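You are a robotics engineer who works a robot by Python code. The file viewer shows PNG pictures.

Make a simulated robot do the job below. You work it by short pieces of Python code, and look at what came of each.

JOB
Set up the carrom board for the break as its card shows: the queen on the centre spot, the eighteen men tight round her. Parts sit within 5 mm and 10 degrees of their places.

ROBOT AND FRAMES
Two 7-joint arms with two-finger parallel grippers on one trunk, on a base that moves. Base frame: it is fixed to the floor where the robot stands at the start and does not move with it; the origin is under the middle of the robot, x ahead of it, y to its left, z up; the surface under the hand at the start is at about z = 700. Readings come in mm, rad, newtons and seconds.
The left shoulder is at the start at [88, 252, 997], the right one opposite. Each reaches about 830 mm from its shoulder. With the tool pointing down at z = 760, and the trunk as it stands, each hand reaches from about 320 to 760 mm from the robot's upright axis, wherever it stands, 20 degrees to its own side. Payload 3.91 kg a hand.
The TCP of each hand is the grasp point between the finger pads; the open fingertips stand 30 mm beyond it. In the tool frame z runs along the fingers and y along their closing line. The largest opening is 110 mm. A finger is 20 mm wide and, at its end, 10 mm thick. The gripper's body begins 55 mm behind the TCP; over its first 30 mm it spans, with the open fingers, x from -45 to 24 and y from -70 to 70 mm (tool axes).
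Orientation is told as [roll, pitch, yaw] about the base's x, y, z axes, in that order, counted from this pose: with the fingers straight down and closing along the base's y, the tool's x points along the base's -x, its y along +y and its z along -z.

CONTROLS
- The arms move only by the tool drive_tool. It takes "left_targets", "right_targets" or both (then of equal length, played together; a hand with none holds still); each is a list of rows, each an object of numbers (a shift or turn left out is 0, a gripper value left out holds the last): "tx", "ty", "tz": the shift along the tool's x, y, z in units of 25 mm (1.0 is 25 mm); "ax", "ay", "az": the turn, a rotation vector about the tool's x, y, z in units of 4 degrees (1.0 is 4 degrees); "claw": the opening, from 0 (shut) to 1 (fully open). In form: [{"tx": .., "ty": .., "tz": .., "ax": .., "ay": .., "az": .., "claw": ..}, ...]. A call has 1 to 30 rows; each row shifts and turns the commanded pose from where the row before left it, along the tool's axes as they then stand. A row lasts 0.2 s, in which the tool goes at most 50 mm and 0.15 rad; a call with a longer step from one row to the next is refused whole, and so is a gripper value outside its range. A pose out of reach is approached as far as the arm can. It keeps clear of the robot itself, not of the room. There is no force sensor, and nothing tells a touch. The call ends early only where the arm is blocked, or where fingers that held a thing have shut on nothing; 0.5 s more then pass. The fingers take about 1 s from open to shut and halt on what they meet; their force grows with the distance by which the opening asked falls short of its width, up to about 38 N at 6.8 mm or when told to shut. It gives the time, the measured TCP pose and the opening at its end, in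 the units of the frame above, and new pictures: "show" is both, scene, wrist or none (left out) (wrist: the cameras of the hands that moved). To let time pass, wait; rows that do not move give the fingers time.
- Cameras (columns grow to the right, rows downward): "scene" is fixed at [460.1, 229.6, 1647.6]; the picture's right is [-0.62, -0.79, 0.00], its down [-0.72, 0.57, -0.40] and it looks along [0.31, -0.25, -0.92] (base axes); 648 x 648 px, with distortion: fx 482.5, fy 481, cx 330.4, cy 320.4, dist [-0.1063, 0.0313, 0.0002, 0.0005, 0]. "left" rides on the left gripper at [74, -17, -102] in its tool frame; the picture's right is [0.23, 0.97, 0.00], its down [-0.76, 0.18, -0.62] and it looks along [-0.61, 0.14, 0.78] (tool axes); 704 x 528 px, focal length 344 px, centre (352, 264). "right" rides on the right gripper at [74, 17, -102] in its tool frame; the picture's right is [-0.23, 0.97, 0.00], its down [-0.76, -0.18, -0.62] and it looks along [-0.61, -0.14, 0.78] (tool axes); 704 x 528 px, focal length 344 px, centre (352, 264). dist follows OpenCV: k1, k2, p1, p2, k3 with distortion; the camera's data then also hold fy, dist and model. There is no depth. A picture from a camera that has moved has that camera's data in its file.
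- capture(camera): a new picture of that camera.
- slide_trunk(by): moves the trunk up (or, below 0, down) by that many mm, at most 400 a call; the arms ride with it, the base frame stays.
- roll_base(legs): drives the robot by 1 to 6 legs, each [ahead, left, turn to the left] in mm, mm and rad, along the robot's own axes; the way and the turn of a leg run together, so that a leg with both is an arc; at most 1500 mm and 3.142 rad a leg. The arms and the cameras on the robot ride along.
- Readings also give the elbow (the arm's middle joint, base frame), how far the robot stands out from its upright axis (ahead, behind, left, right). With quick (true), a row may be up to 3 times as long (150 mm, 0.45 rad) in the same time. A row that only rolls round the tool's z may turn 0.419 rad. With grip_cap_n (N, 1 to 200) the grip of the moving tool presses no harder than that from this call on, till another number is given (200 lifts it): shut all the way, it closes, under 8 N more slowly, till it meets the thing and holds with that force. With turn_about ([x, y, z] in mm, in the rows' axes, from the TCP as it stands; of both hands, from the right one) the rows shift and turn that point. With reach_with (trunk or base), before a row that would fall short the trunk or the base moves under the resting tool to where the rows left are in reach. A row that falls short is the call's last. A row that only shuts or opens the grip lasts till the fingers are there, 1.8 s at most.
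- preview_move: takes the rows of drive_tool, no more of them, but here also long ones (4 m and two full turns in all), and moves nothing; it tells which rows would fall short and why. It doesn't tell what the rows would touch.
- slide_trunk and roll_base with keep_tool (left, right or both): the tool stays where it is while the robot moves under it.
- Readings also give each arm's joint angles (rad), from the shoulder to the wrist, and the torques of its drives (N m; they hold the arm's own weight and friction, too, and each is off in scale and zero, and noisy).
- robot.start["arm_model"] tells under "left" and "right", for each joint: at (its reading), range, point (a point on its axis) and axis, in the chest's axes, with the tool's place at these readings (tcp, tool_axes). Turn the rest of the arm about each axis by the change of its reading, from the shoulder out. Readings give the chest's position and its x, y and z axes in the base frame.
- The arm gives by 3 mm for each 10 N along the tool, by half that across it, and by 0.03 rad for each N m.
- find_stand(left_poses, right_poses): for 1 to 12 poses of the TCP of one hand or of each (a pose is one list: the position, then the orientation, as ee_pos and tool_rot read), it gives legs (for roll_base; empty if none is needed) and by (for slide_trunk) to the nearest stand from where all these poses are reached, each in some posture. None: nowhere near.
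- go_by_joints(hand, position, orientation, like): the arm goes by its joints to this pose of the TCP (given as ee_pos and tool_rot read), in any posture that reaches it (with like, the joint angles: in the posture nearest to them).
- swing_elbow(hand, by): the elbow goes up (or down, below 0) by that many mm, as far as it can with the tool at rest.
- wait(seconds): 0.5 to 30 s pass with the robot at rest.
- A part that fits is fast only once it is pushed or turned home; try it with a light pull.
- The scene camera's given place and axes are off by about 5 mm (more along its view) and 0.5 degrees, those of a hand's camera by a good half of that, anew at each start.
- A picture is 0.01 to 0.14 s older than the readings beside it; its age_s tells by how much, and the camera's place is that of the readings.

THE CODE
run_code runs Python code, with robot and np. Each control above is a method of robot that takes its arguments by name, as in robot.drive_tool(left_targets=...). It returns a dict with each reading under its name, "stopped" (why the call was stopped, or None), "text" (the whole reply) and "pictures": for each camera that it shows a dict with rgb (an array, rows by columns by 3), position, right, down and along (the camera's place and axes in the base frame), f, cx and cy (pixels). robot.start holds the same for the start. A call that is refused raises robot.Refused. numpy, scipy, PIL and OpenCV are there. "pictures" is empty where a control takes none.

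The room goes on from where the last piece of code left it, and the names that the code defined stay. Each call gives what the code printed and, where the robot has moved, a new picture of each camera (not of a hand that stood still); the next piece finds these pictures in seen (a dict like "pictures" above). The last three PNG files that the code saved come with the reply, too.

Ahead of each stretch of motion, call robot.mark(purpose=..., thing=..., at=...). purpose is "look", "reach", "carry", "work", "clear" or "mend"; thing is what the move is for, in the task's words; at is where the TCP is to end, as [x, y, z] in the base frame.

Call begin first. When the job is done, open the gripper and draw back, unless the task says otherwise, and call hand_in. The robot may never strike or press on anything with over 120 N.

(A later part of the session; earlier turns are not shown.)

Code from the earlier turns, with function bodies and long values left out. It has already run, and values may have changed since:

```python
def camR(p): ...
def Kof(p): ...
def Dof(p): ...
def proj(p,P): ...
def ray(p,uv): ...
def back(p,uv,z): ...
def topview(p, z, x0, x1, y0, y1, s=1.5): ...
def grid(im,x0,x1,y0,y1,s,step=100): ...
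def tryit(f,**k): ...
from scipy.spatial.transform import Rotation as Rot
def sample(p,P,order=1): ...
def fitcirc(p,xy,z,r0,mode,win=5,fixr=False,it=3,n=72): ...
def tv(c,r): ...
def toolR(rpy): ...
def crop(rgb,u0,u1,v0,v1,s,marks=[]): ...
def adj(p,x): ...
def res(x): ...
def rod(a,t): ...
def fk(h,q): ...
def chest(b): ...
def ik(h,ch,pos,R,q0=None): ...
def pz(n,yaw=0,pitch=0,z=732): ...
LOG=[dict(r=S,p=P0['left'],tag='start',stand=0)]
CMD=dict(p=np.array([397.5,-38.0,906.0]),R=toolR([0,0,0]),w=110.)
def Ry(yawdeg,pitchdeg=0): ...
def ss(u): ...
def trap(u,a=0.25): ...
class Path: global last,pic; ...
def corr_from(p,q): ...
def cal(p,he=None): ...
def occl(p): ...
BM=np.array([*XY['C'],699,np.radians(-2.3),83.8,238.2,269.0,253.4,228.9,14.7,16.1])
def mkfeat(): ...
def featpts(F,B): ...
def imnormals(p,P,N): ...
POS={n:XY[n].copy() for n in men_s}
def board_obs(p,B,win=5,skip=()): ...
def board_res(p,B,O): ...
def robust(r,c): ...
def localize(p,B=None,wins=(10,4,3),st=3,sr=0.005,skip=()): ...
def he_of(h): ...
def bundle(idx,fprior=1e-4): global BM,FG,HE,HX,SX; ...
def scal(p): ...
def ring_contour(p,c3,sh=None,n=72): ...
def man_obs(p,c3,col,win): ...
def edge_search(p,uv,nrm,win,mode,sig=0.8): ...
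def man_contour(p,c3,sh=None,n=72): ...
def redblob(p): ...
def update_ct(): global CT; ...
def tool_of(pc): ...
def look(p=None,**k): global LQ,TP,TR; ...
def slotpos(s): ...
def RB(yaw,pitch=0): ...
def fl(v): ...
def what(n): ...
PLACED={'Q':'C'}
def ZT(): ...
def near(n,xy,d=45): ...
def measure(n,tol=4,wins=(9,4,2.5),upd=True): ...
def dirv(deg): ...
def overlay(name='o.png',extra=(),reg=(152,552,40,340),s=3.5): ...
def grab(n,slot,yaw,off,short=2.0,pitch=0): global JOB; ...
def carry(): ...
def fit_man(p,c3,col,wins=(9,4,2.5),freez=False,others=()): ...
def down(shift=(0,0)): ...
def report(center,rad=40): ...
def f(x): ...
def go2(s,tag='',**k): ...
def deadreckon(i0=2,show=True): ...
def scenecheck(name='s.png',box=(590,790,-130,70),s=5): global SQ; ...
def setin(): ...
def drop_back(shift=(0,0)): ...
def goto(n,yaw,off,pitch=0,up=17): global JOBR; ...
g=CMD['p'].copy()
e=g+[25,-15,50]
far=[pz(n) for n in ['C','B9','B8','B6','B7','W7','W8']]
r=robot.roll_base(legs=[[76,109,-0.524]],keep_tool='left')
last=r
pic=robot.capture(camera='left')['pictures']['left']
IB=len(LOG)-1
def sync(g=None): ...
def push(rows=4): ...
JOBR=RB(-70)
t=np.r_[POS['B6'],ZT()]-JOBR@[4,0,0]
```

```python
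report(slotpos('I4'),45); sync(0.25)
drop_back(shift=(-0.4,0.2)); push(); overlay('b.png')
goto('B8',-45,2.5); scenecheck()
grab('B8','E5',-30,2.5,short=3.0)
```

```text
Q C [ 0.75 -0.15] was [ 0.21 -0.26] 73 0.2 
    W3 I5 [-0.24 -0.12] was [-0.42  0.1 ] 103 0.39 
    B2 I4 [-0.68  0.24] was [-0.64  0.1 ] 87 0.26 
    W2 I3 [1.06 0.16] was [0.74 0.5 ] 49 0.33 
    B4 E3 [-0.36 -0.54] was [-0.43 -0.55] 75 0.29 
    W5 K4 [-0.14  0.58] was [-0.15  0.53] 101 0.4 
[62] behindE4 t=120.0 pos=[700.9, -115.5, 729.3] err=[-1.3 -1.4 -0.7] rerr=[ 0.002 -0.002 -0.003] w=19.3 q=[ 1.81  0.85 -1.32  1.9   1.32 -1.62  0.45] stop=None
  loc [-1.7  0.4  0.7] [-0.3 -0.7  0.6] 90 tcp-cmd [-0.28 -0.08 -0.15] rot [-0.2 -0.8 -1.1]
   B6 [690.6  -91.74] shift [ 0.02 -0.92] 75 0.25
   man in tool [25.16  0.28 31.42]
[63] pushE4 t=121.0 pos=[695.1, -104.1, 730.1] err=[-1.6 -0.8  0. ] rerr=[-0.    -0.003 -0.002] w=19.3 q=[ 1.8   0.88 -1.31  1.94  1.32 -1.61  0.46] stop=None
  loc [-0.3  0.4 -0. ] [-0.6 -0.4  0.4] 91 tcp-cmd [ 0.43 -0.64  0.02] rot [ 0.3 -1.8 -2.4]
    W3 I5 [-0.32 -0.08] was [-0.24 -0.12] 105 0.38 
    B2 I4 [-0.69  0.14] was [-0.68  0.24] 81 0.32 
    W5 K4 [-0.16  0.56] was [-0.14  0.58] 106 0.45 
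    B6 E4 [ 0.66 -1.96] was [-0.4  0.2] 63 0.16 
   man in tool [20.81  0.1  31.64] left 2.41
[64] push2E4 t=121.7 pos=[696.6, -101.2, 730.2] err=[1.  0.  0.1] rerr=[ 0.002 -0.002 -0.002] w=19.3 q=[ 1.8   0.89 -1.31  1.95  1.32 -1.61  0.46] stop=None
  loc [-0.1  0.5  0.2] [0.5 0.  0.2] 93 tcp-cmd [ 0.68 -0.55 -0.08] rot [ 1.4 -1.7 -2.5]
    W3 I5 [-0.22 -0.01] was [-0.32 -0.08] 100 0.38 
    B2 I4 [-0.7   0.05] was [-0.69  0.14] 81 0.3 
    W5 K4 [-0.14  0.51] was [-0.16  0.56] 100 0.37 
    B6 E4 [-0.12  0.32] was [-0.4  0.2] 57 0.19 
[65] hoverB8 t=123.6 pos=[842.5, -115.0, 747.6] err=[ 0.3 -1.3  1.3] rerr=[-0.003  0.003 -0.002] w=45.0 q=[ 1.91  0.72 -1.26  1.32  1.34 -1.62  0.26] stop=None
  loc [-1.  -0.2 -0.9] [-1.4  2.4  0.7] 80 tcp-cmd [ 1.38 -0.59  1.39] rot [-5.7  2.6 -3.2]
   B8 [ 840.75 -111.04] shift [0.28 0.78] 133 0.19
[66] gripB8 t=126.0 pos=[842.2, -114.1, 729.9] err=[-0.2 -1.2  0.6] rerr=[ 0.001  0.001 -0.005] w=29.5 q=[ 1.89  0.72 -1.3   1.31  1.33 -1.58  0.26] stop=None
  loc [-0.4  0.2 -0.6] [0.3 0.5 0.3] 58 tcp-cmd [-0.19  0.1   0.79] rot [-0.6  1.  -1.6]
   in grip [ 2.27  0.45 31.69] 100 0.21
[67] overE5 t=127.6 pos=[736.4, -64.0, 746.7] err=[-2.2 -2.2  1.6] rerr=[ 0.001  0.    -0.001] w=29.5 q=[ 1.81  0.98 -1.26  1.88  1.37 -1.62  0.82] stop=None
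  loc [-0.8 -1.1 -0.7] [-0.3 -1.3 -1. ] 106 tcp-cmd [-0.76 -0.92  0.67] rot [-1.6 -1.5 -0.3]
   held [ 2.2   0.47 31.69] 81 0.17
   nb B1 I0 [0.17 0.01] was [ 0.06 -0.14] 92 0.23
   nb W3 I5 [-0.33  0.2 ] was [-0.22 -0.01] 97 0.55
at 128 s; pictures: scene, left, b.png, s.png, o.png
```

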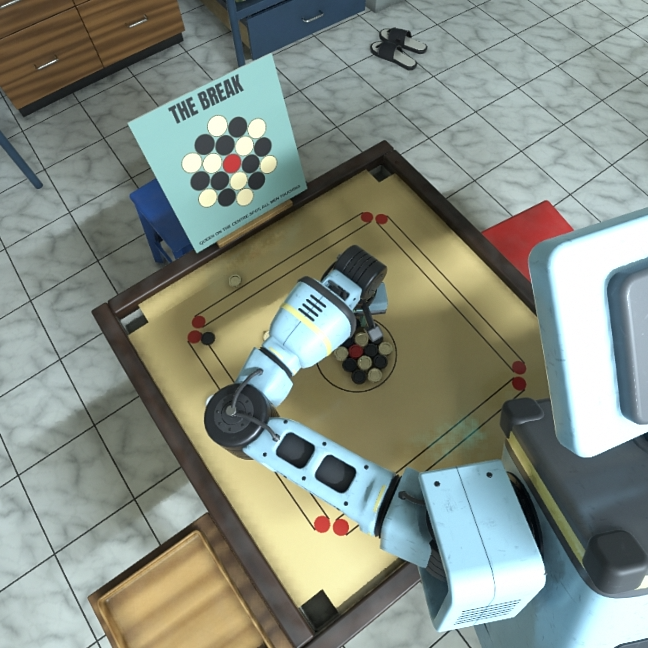

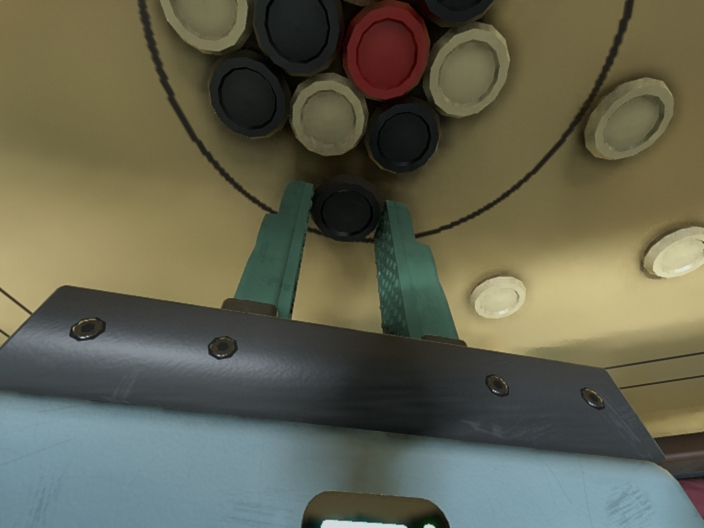

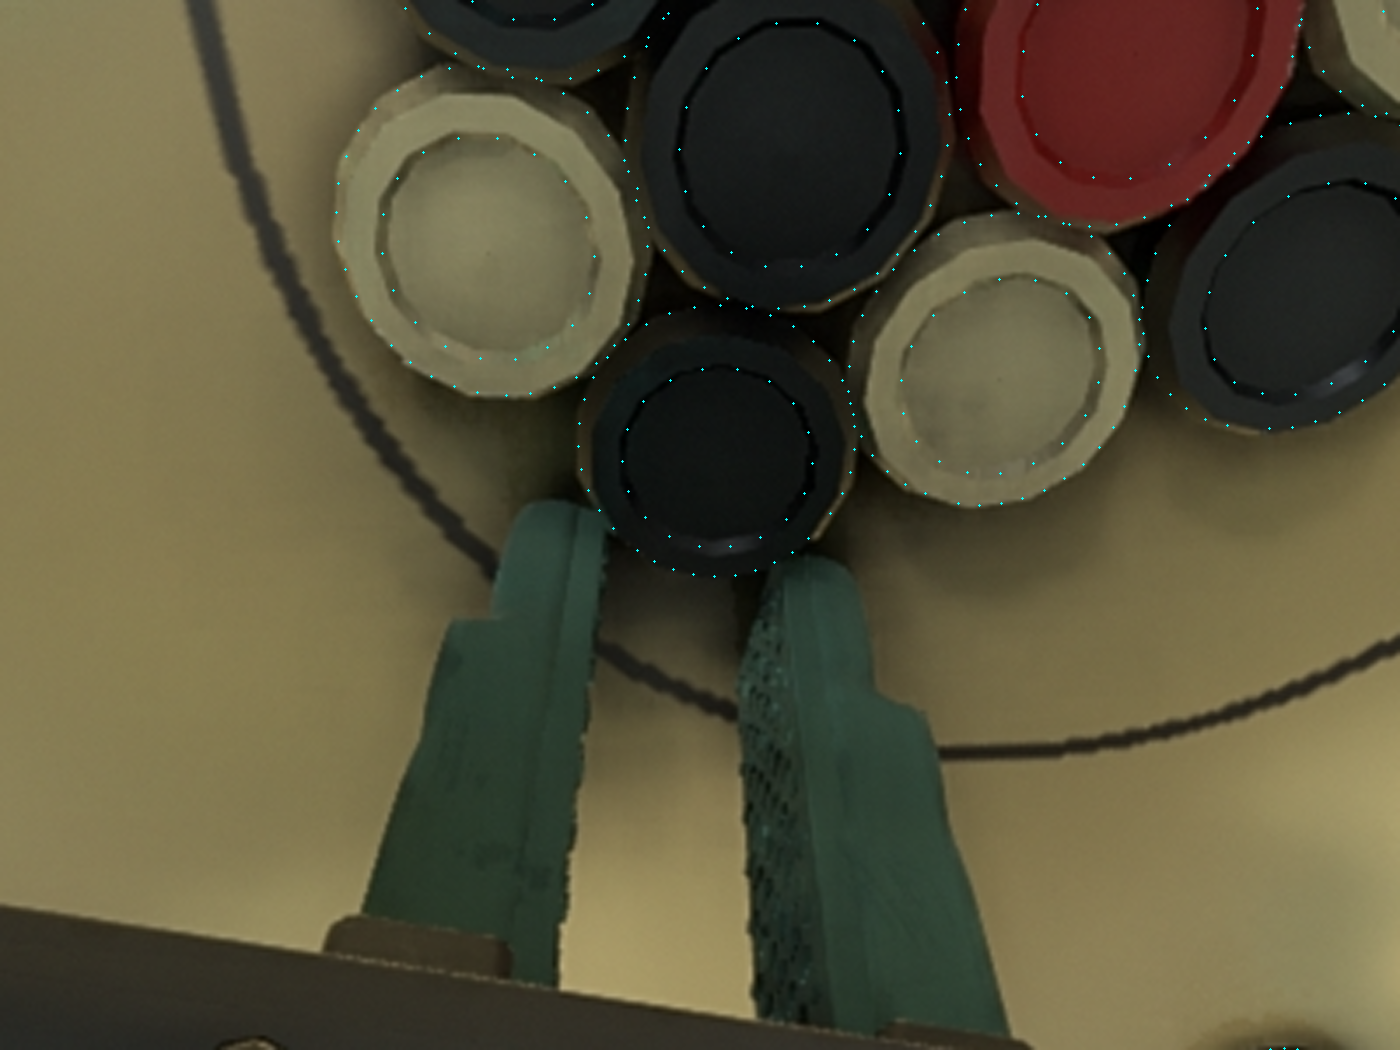

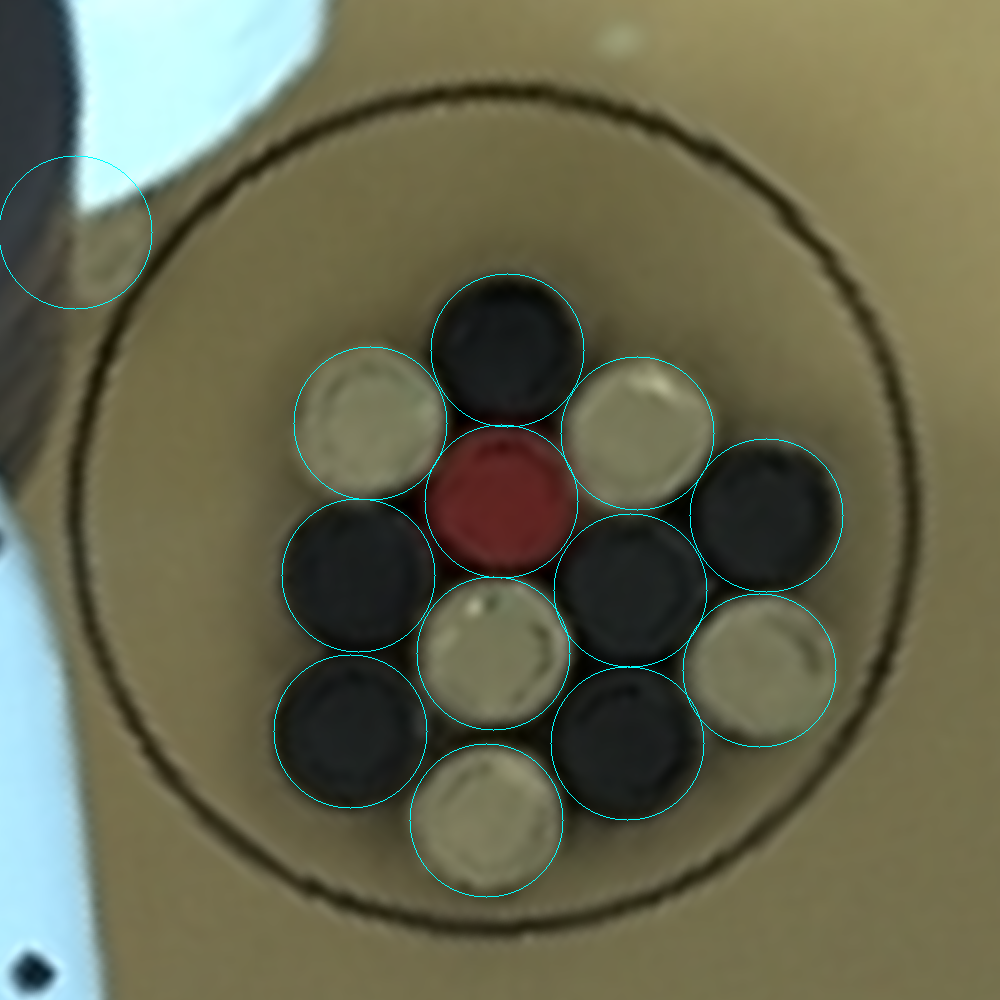

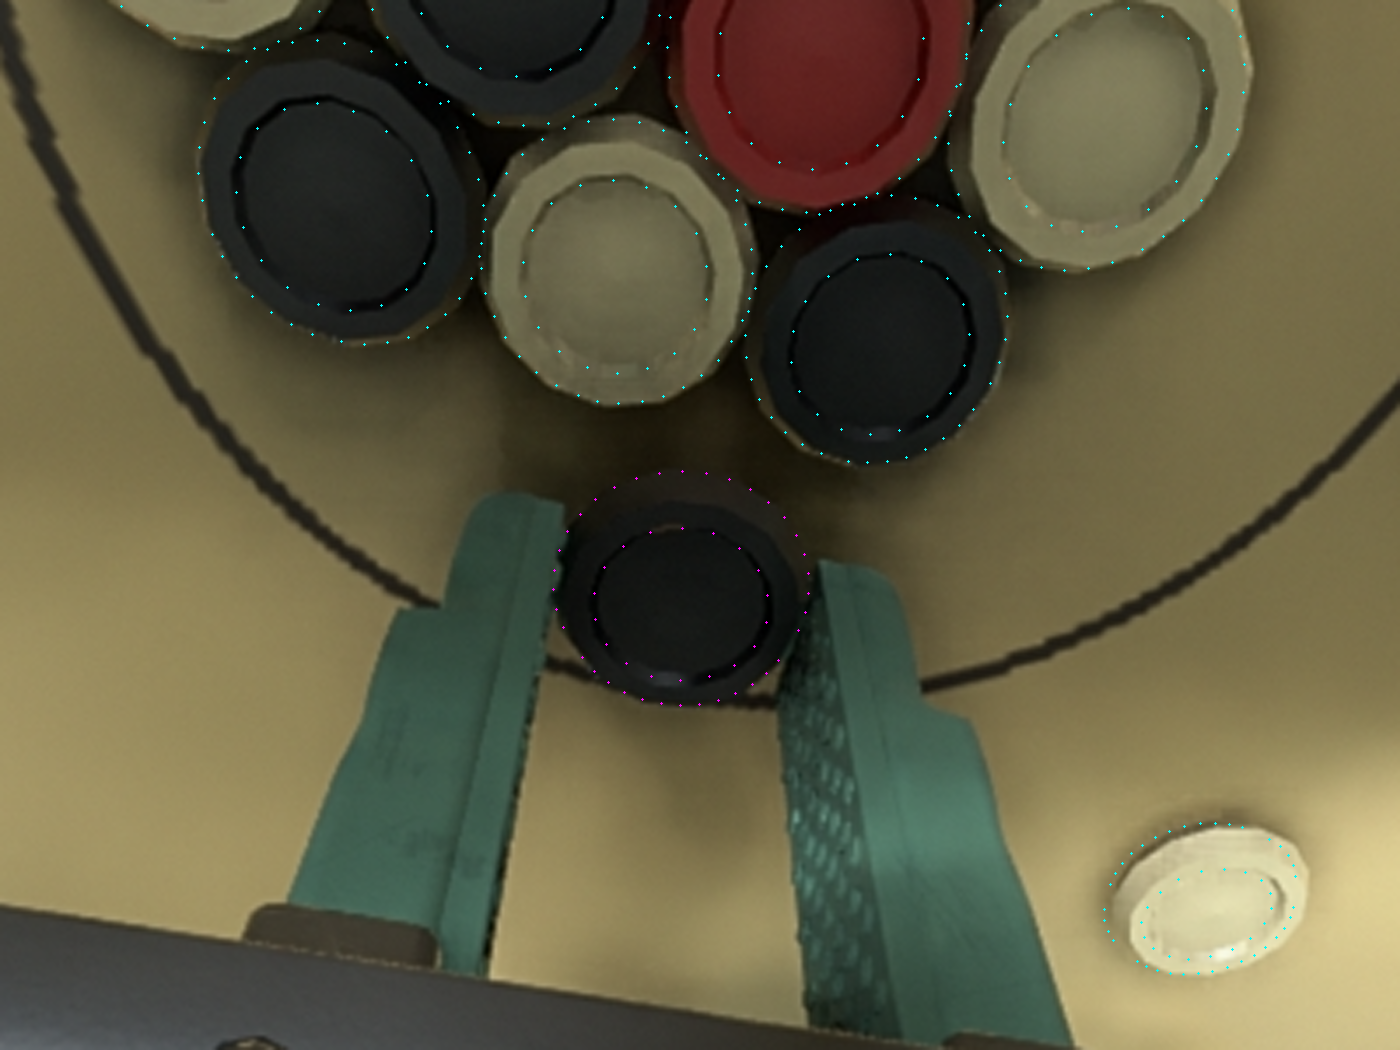

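```python
def push(rows=4):
    n,slot,Rp,d=[JOB[k] for k in ('n','slot','R','d')]
    pd=(10.4 if JOB['off']<0 else 9.0)+np.sqrt(15.3**2-(last['left_width']/2)**2)
    e=np.r_[JOB['tgt'][:2],BM[2]+31.6]-d*pd-Rp@[0,0.4,0]; err=TP-CMD['p']; sync(); e=e-0.3*(err-d*(err@d))
    robot.mark(purpose="work",thing=what(n),at=fl(e))
    Path().line(e,rows).go('push'+slot); PLACED[n]=slot; POS[n]=JOB['tgt'][:2].copy(); look(); report(JOB['tgt'])
    left=(JOB['tgt'][:2]-POS[n])@d[:2]; print('   man in tool',(TR.T@(np.r_[POS[n],BM[2]]-TP)).round(2),'left',round(left,2))
    if 1.0<left<4:
        Path().line(CMD['p']+d*left,2).go('push2'+slot); POS[n]=JOB['tgt'][:2].copy(); look(); report(JOB['tgt'])
    overlay()
measure('W8')
down(shift=(-0.2,0.2)); setin()
goto('W8',-45,4)
grab('W8','K5',-60,4,short=8.5)
```

```text
W8 [827.68  -1.  ] shift [0.8  1.68] 100 0.37
[68] downE5 t=128.5 pos=[738.6, -62.5, 731.1] err=[ 0.2 -0.9  0.7] rerr=[ 0.001  0.    -0.001] w=29.5 q=[ 1.79  0.98 -1.27  1.87  1.34 -1.59  0.82] stop=None
  loc [-0.6  0.1  0.6] [ 0.9 -0.7 -0.3] 95 tcp-cmd [ 0.04 -1.12  1.45] rot [-0.7 -0.4 -0.7]
   held [ 2.16  0.46 31.69] 80 0.19 to target [-2.68  2.79 -1.75]
[69] setE5 t=129.4 pos=[735.4, -60.8, 730.4] err=[-0.4 -1.4  0.9] rerr=[ 0.001  0.    -0.001] w=37.5 q=[ 1.78  0.99 -1.27  1.88  1.34 -1.59  0.82] stop=None
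  loc [-0.1  0.  -0.5] [-0.5  0.8  0.3] 95 tcp-cmd [-0.13 -0.75  0.24] rot [-0.4 -0.2 -1.2]
    B1 I0 [ 0.24 -0.18] was [ 0.06 -0.14] 75 0.2 
    W3 I5 [-0.21  0.01] was [-0.22 -0.01] 103 0.45 
    B8 E5 [-0.82 -0.38] was [-0.2  0.2] 89 0.19 
[70] hoverW8 t=131.1 pos=[832.0, -5.2, 745.4] err=[ 1.6 -1.3 -0.9] rerr=[0.002 0.002 0.   ] w=45.4 q=[ 1.85  1.02 -1.26  1.56  1.39 -1.58  0.21] stop=None
  loc [ 0.2  1.  -0.6] [-0.3  0.   0.8] 106 tcp-cmd [ 1.69 -0.39 -1.31] rot [ 2.6  4.8 -0.1]
   W8 [827.02  -1.47] shift [-0.66 -0.48] 127 0.27
[71] gripW8 t=133.3 pos=[829.6, -6.2, 730.2] err=[-0.1 -1.8  0.9] rerr=[0.002 0.001 0.   ] w=29.5 q=[ 1.82  1.02 -1.26  1.56  1.38 -1.55  0.21] stop=None
  loc [-1.4  0.3  0.3] [ 0.5  0.3 -0.9] 98 tcp-cmd [-0.41 -0.07  0.85] rot [-0.5  1.   0.4]
   in grip [ 3.69  0.41 31.75] 92 0.49
[72] overK5 t=135.1 pos=[722.6, -97.8, 745.5] err=[-0.6 -2.1  0.3] rerr=[ 0.006 -0.    -0.001] w=29.0 q=[ 1.83  0.89 -1.28  1.87  1.35 -1.64  0.38] stop=None
  loc [-0.7 -0.1 -0.4] [-1.7 -0.2  0.3] 98 tcp-cmd [-0.92 -0.04 -0.14] rot [ 0.9 -0.8 -2.6]
   held [ 3.84  0.43 31.75] 82 0.33
   nb W3 I5 [-0.42  0.22] was [-0.21  0.01] 102 0.4
   nb B6 E4 [-0.53  0.73] was [-0.12  0.32] 91 0.27
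   nb B8 E5 [-0.95 -0.27] was [-0.82 -0.38] 93 0.22
at 135 s; pictures: scene, left, o.png
```

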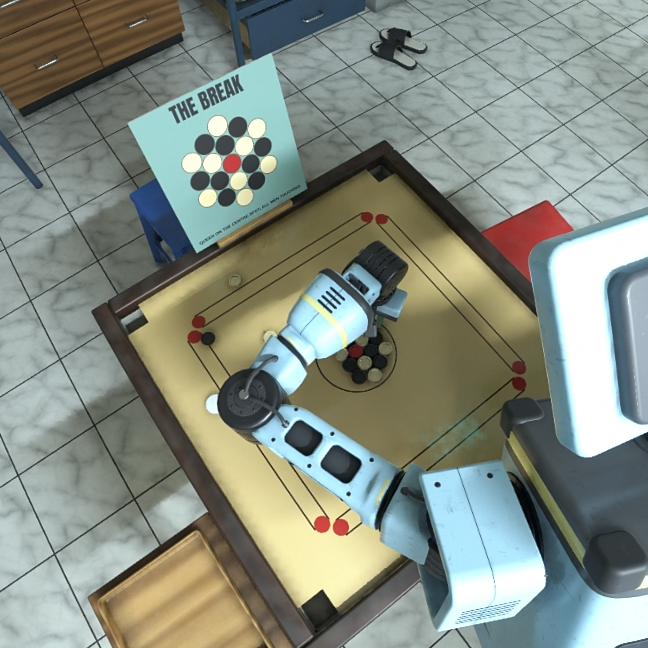

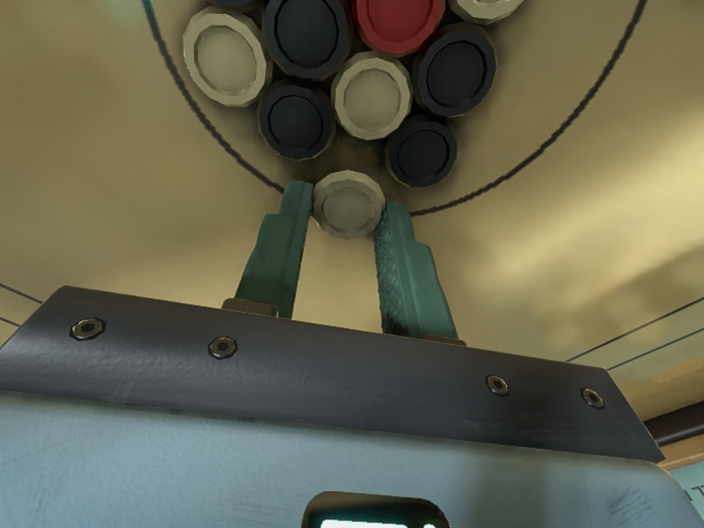

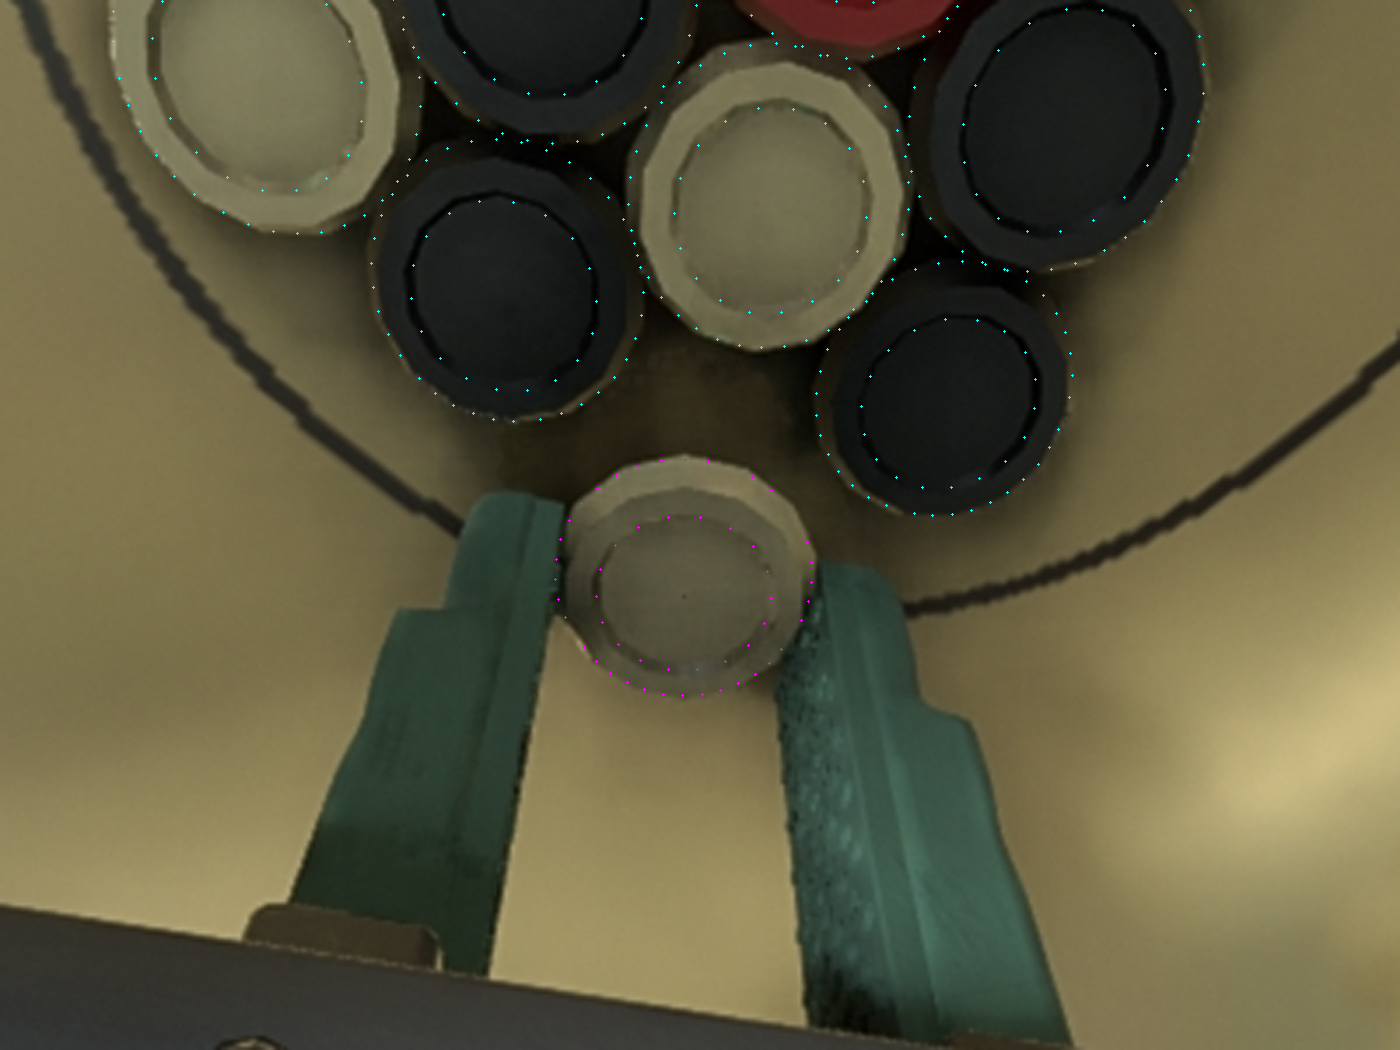

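```python
drop_back(shift=(-0.6,0.2)); push(); overlay('b.png')
goto('B9',-15,2.5); scenecheck()
grab('B9','E0',30,2.5,short=3.0)
```

```text
[73] behindK5 t=138.3 pos=[732.8, -115.6, 730.9] err=[-0.1 -0.3  0.9] rerr=[-0.003 -0.003 -0.002] w=19.2 q=[ 1.81  0.83 -1.29  1.79  1.32 -1.61  0.35] stop=None
  loc [ 0.2 -0.1 -0.9] [-0.5 -0.5 -0. ] 85 tcp-cmd [-0.13  0.82 -0.06] rot [-2.2 -2.1 -1.6]
   W8 [720.38 -90.9 ] shift [-0.88  1.15] 121 0.56
   man in tool [26.72 -0.09 31.47]
[74] pushK5 t=139.4 pos=[725.8, -103.9, 728.9] err=[-0.8 -0.6 -1.2] rerr=[-0.003 -0.002 -0.002] w=19.2 q=[ 1.83  0.87 -1.32  1.84  1.33 -1.6   0.37] stop=None
  loc [-1.   0.3 -0.9] [-0.9 -0.5  0.3] 86 tcp-cmd [-0.23  0.32 -0.19] rot [-1.5 -1.9 -2.1]
    W3 I5 [-0.39  0.23] was [-0.21  0.01] 104 0.41 
    B6 E4 [-0.45  0.67] was [-0.12  0.32] 90 0.23 
    B8 E5 [-0.9  -0.26] was [-0.82 -0.38] 92 0.16 
    W8 K5 [-0.79  0.  ] was [-0.6  0.2] 89 0.41 
   man in tool [20.51  0.19 31.38] left 0.09
[75] hoverB9 t=142.7 pos=[907.3, 192.8, 745.6] err=[-0.7  0.3 -0.7] rerr=[ 0.     0.001 -0.   ] w=45.2 q=[ 1.82  1.22 -1.22  1.17  1.45 -1.52  0.15] stop=None
  loc [-0.2 -0.5  0.4] [-1.1  0.4  0.7] 103 tcp-cmd [-0.94  0.56 -0.61] rot [ 0.8 -1.5 -2.1]
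   B9 [905.68 194.15] shift [0.03 0.88] 121 0.19
[76] gripB9 t=145.2 pos=[907.5, 191.5, 730.2] err=[-0.6 -1.9  0.9] rerr=[-0.002  0.001 -0.002] w=30.0 q=[ 1.79  1.21 -1.22  1.16  1.46 -1.48  0.15] stop=None
  loc [ 0.1 -0.9 -0.7] [-0.3  0.2  1.4] 90 tcp-cmd [-0.68 -1.23  0.69] rot [-2.4  1.9 -3.9]
   in grip [ 2.12  0.48 31.58] 97 0.25
[77] overE0 t=147.9 pos=[742.2, -4.3, 744.6] err=[ 0.9 -1.1 -0.4] rerr=[ 0.    -0.001  0.001] w=30.0 q=[ 1.77  1.16 -1.24  1.94  1.39 -1.57  1.77] stop=None
  loc [ 1.1  0.8 -0.9] [-0.6 -1.4 -0.1] 104 tcp-cmd [ 0.76  0.01 -1.04] rot [-0.6 -1.4  2.1]
   held [ 2.12  0.46 31.58] 90 0.22
   nb B1 I0 [ 0.09 -0.16] was [ 0.24 -0.18] 96 0.22
   nb W4 I1 [-0.57 -0.01] was [-0.32 -0.18] 108 0.41
at 148 s; pictures: scene, left, b.png, s.png, o.png
```

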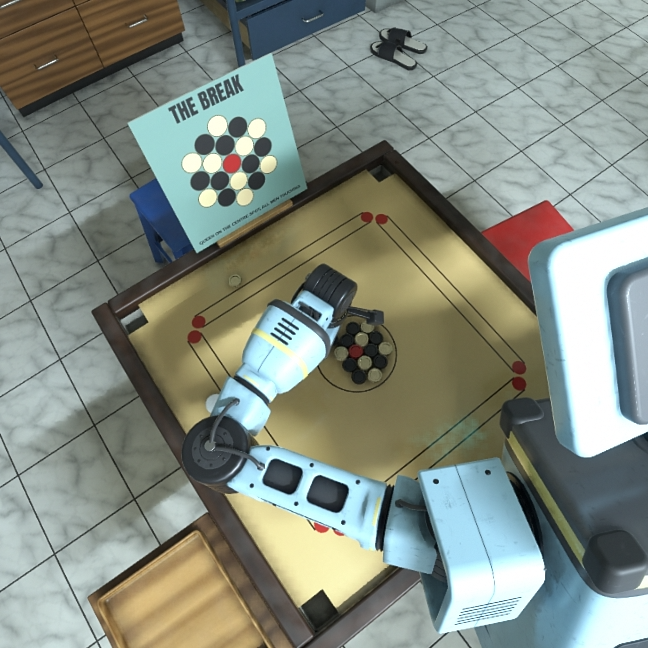

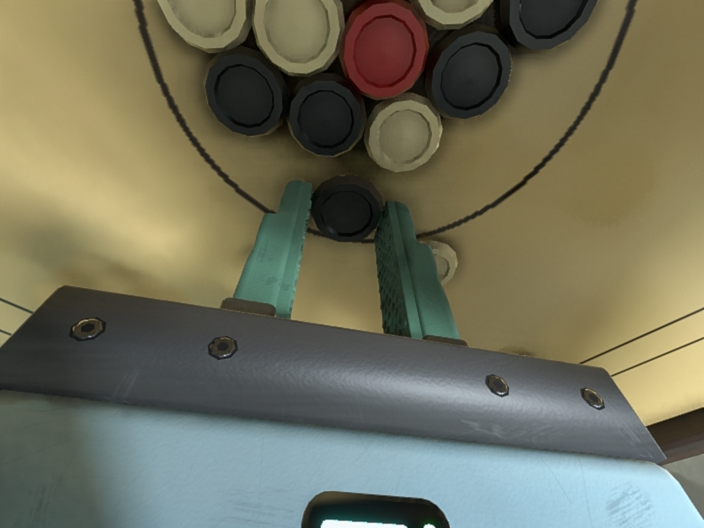

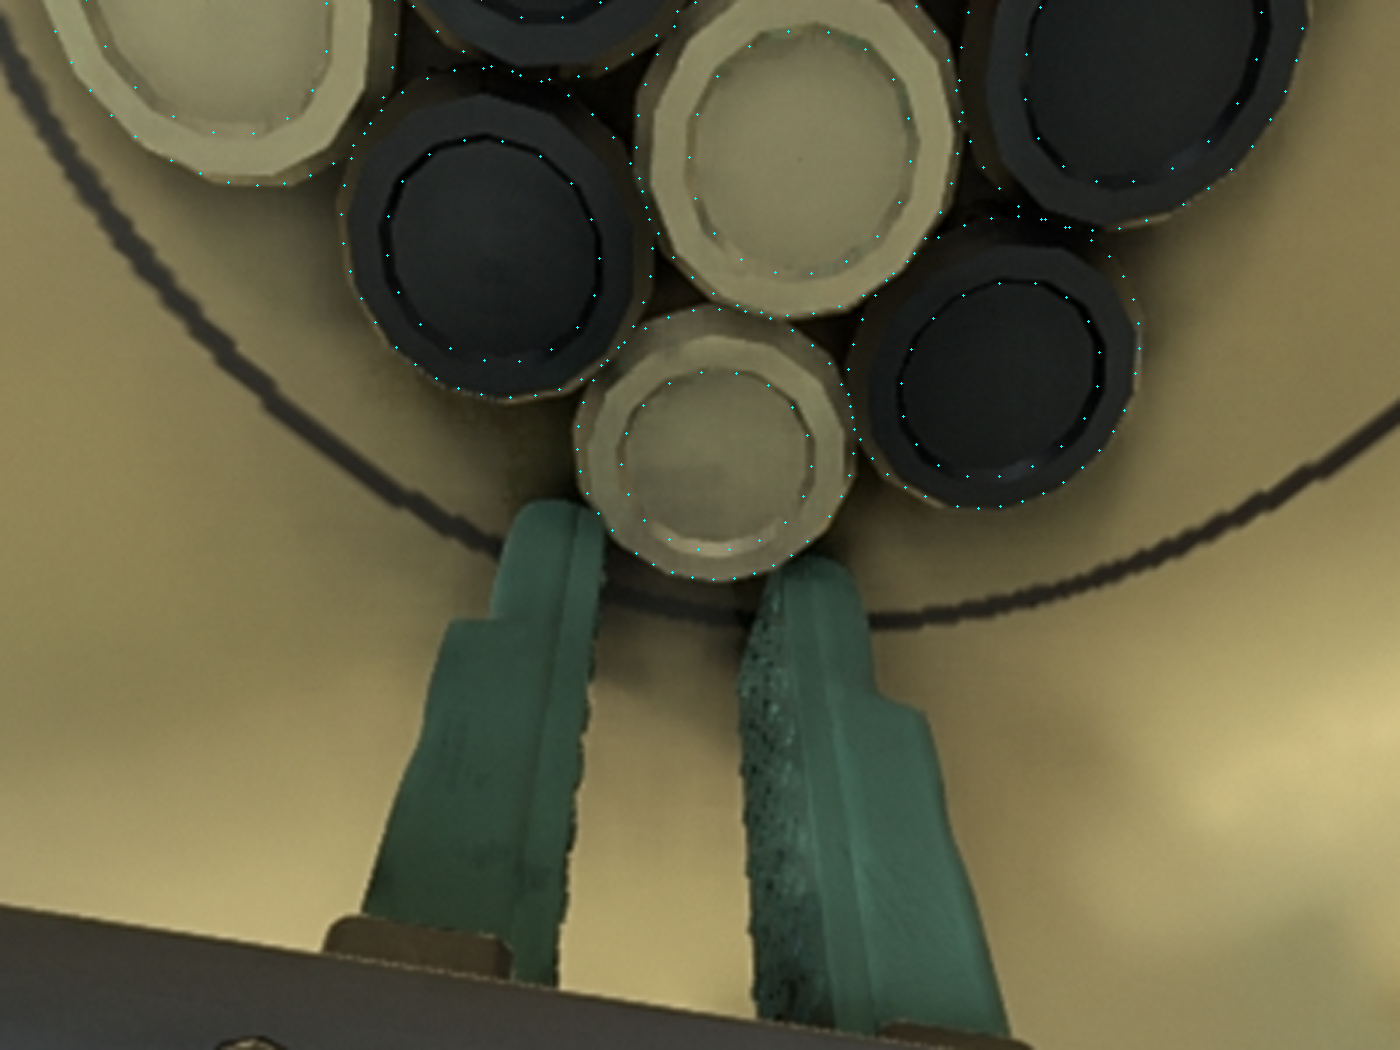

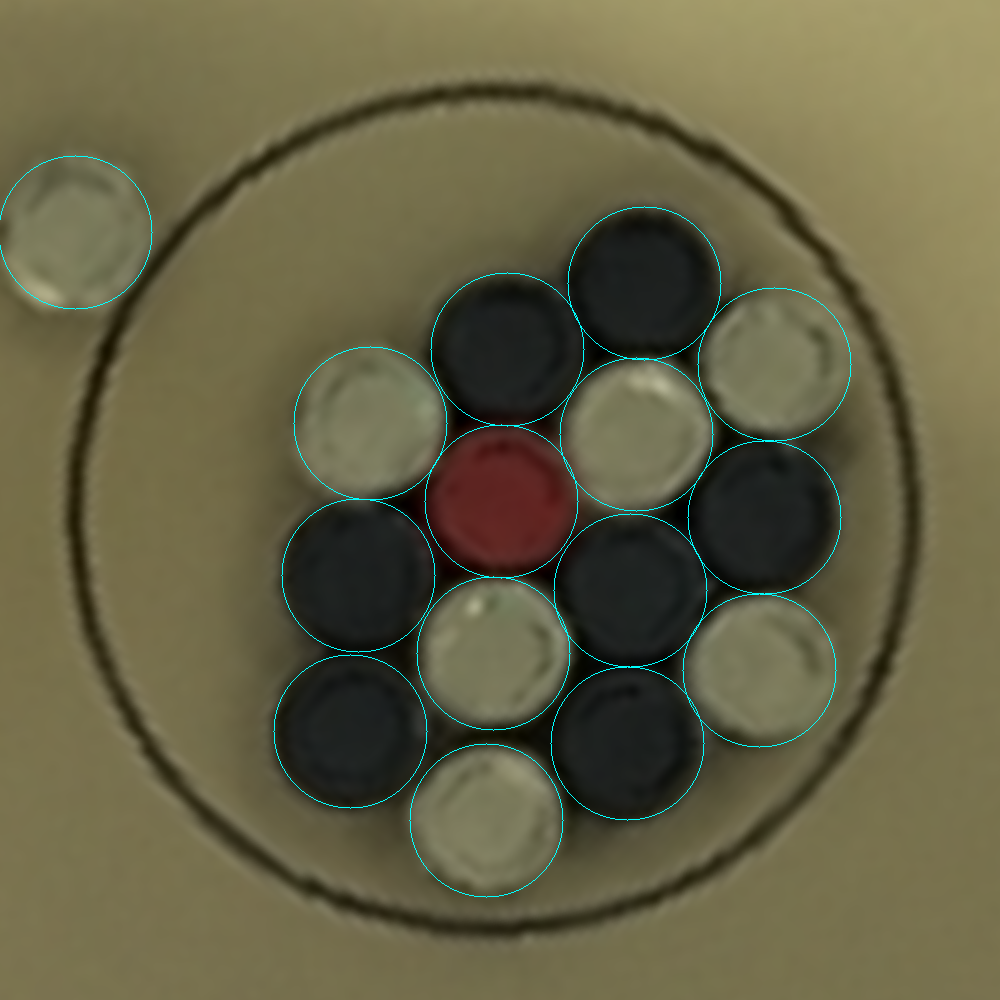

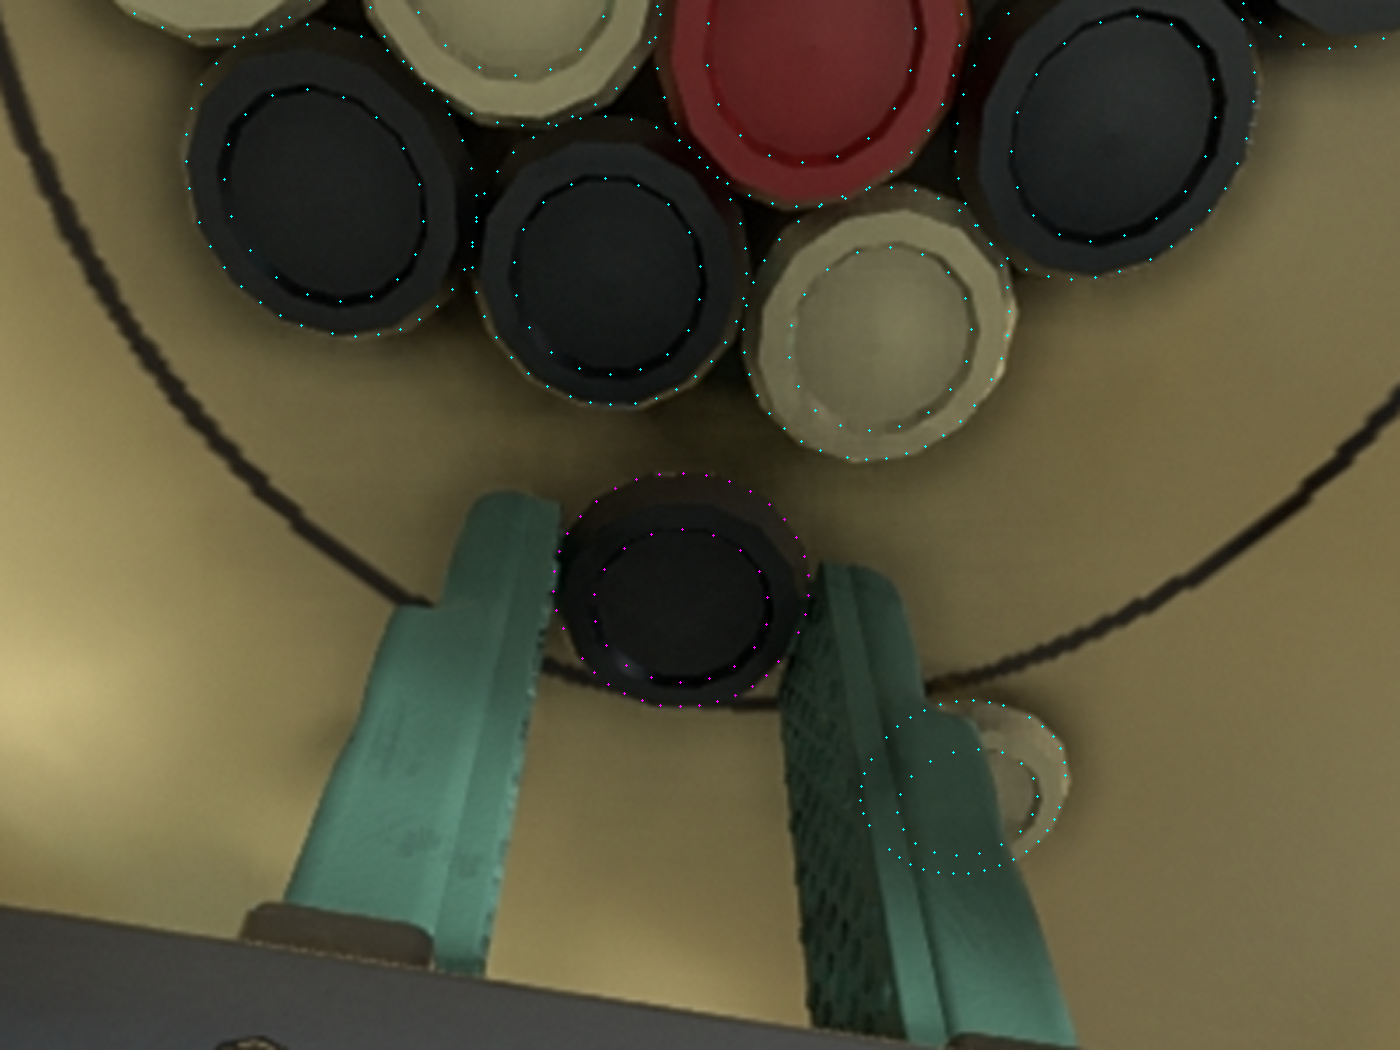

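```python
down(shift=(-0.4,-0.2)); setin()
for pt in (0,-4,-6,-8):
    R=RB(10,pt); t=np.r_[(np.r_[POS['W9'],0]-R@[4,0,28])[:2],ZT()+0.8]
    pa=Path(); g=pa.p; pa.add(g+[0,0,6]).add(g+[0,0,18]).fly(t+[0,0,17],R,w=45).line(t,3)
    q,e,el=ik('left',(np.array(last['chest position']),np.array(last['chest axes']).T),t,R,last['left_joint angles'])
    print(pt,robot.preview_move(left_targets=pa.rows())['text'],q.round(2),round(e,1))
```

```text
[78] downE0 t=148.9 pos=[742.4, -4.3, 729.7] err=[ 1.5 -0.9 -0.6] rerr=[-0.     0.001  0.001] w=30.0 q=[ 1.74  1.15 -1.25  1.94  1.37 -1.54  1.77] stop=None
  loc [ 1.1  0.3 -0.7] [-0.3 -1.4 -0.1] 101 tcp-cmd [ 0.38 -0.58 -0.44] rot [-1.6  0.2  1.4]
   held [ 2.08  0.44 31.59] 80 0.19 to target [-3.08 -0.74  0.14]
[79] setE0 t=149.8 pos=[739.2, -4.1, 729.7] err=[ 1.2  0.3 -0.5] rerr=[-0.003  0.001 -0.001] w=36.8 q=[ 1.74  1.15 -1.25  1.95  1.37 -1.54  1.78] stop=None
  loc [ 1.2 -0.4 -0.9] [-0.7 -1.5 -0.2] 104 tcp-cmd [ 0.54 -1.03 -0.24] rot [-0.9 -1.1 -1.6]
    B1 I0 [-0.09 -0.37] was [ 0.24 -0.18] 76 0.22 
    W4 I1 [-0.59 -0.01] was [-0.32 -0.18] 104 0.33 
    B9 E0 [-0.21 -0.74] was [-0.4 -0.2] 90 0.2 
0 every row is in reach [ 2.    0.64 -1.23  0.37  1.3  -1.5   0.38] 0.0
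-4 every row is in reach [ 1.97  0.77 -1.31  0.66  1.35 -1.44  0.54] 0.0
-6 every row is in reach [ 1.95  0.81 -1.31  0.75  1.34 -1.42  0.59] 0.0
-8 every row is in reach [ 1.94  0.84 -1.3   0.82  1.31 -1.4   0.64] 0.0
at 150 s; pictures: scene, left, o.png
```

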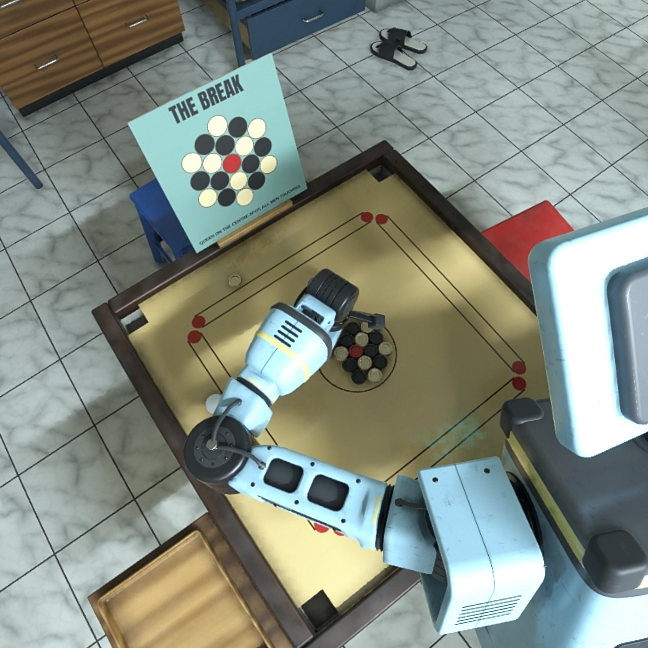

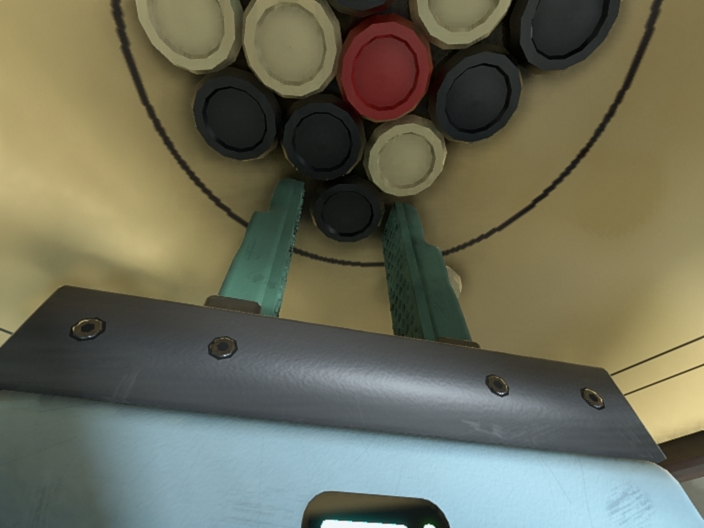

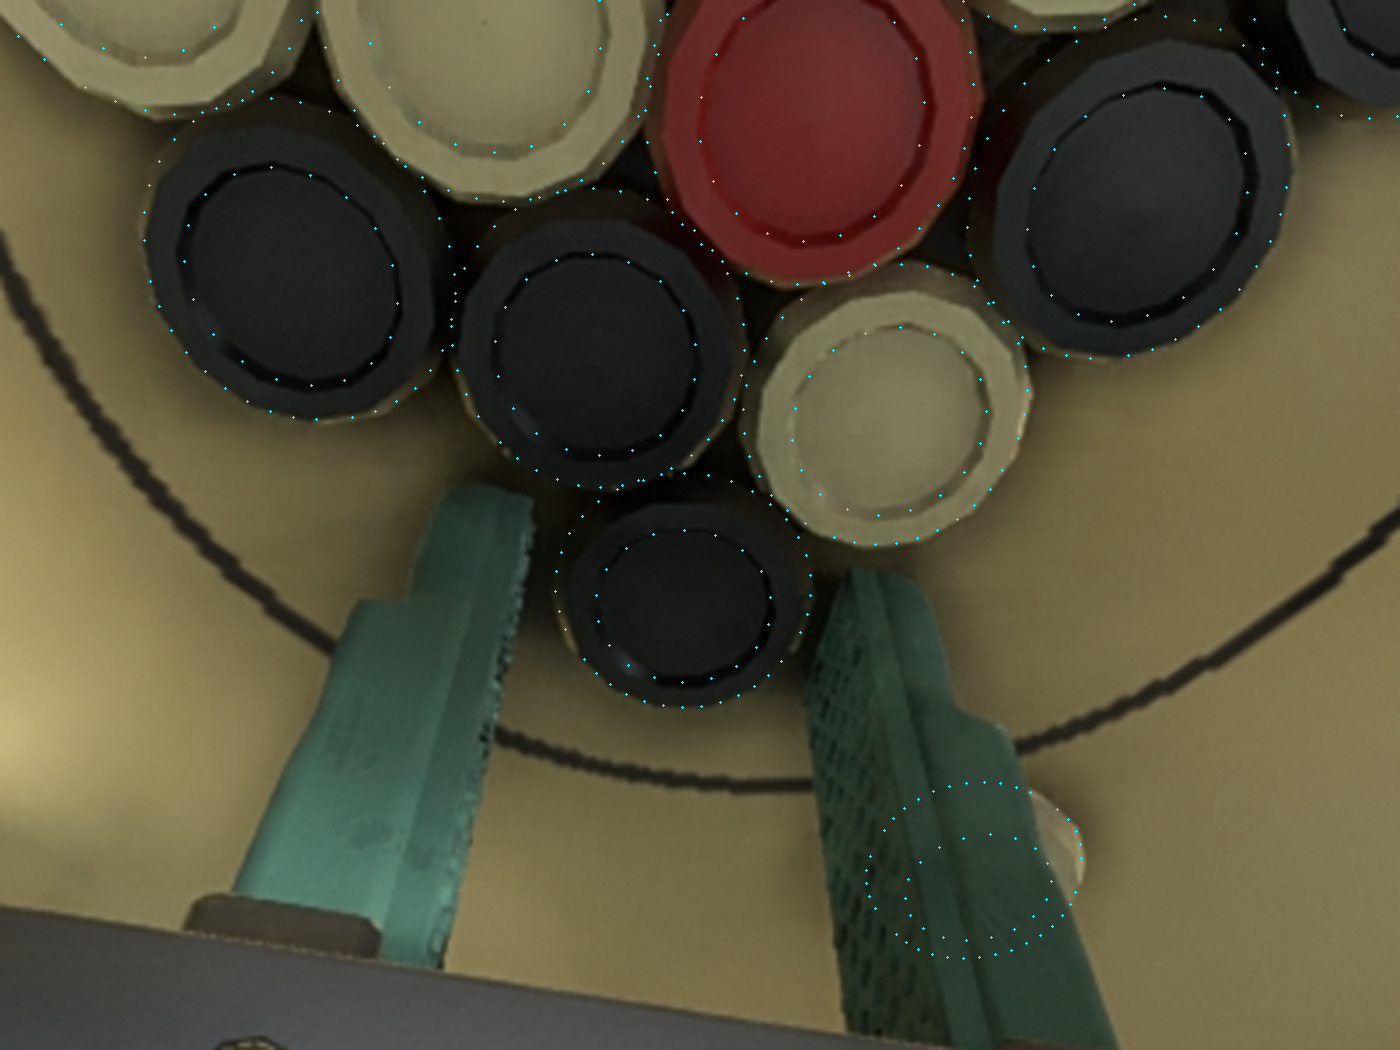

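```python
def graspat(xy,R,off): return np.r_[(np.r_[xy,0]-R@[off,0,28])[:2],ZT()+7*abs(R[2,0])]
def goto(n,yaw,off,pitch=0,up=17):
    global JOBR
    JOBR=R=RB(yaw,pitch); t=graspat(POS[n],R,off); sync(); g=CMD['p'].copy()
    bk=-JOB['d'] if CMD['w']<25 else np.zeros(3)
    robot.mark(purpose="reach",thing=what(n),at=fl(t))
    Path().add(g+[0,0,6]+3*bk).add(g+[0,0,18]+4*bk).fly(t+[0,0,up],R,w=45).go('hover'+n); look()
def grab(n,slot,yaw,off,short=2.0,pitch=0):
    global JOB
    c3=measure(n); sync(); R=JOBR; t=graspat(c3[:2],R,off)
    Rp=RB(yaw,pitch); d=RB(yaw)@[np.sign(off),0,0]
    JOB=dict(n=n,slot=slot,R=Rp,Rl=RB(yaw),d=d,off=off,short=short)
    Path().line(t,3,R=R).add(w=0).go('grip'+n)
    if not 27<last['left_width']<32: raise RuntimeError('grip')
    look(); POS.pop(n); c3,k,e=fit_man(LQ,np.r_[(TP+TR@[off,0,28])[:2],BM[2]],n[0],wins=(6,3,2.5)); JOB['o']=TR.T@(c3-TP); print('   in grip',JOB['o'].round(2),k,round(e,2))
    carry()
def drop_back(shift=(0,0)):
    n,slot,Rp,d,short,o=[JOB[k] for k in ('n','slot','R','d','short','o')]
    JOB['tgt']=np.r_[slotpos(slot)+shift,BM[2]]; sync(); m=JOB['tgt']-d*short
    b=np.r_[m[:2],BM[2]+31.6]-d*(25.5 if JOB['off']<0 else 24.5)-Rp@[0,0.5,0]; JOB['R']=JOB['Rl']
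    Path().line(m-Rp@o+[0,0,0.1],3).add().add(w=37).line(b,2,R=JOB['Rl']).add(w=18).go('behind'+slot)
    POS[n]=m[:2].copy(); look(); measure(n,wins=(6,4,2.5)); print('   man in tool',(TR.T@(np.r_[POS[n],BM[2]]-TP)).round(2)); overlay()
goto('W9',15,4,pitch=-5); scenecheck()
grab('W9','K0',0,4,short=8.5,pitch=-5)
```

```text
[80] hoverW9 t=152.5 pos=[983.4, 71.7, 749.2] err=[0.4 1.9 2.2] rerr=[-0.001  0.002  0.001] w=44.9 q=[ 1.96  0.78 -1.22  0.71  1.27 -1.49  0.65] stop=None
  loc [ 0.6  0.8 -1.4] [-0.5  0.2 -1.1] 132 tcp-cmd [-0.43 -0.14  1.73] rot [-3.3  2.2 -0.2]
   W9 [983.65  71.91] shift [2.16 2.46] 119 0.35
[81] gripW9 t=154.8 pos=[984.6, 71.4, 730.4] err=[-0.6 -0.8  0.4] rerr=[-0.001  0.002  0.001] w=30.2 q=[ 1.93  0.77 -1.21  0.67  1.27 -1.46  0.63] stop=None
  loc [ 1.3  0.4 -0.6] [-0.7 -0.6 -0.6] 125 tcp-cmd [-0.4  -1.11  0.93] rot [-2.   1.6  1.1]
   in grip [ 3.63  0.54 32.25] 101 0.38
[82] overK0 t=157.2 pos=[758.4, -34.6, 744.0] err=[-1.8 -1.2 -1.9] rerr=[ 0.006 -0.006  0.002] w=30.2 q=[ 1.8   1.06 -1.26  1.91  1.29 -1.57  1.3 ] stop=None
  loc [ 0.5  1.  -1. ] [ 1.  -0.6  0.1] 91 tcp-cmd [-1.28 -1.44 -1.6 ] rot [ 4.  -5.8  1.7]
   held [ 3.61  0.5  32.25] 104 0.4
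   nb B1 I0 [ 0.06 -0.37] was [-0.09 -0.37] 76 0.21
   nb B8 E5 [-0.88 -0.29] was [-0.9  -0.26] 96 0.17
   nb B9 E0 [-0.17 -0.82] was [-0.21 -0.74] 91 0.18
at 157 s; pictures: scene, left, s.png, o.png
```

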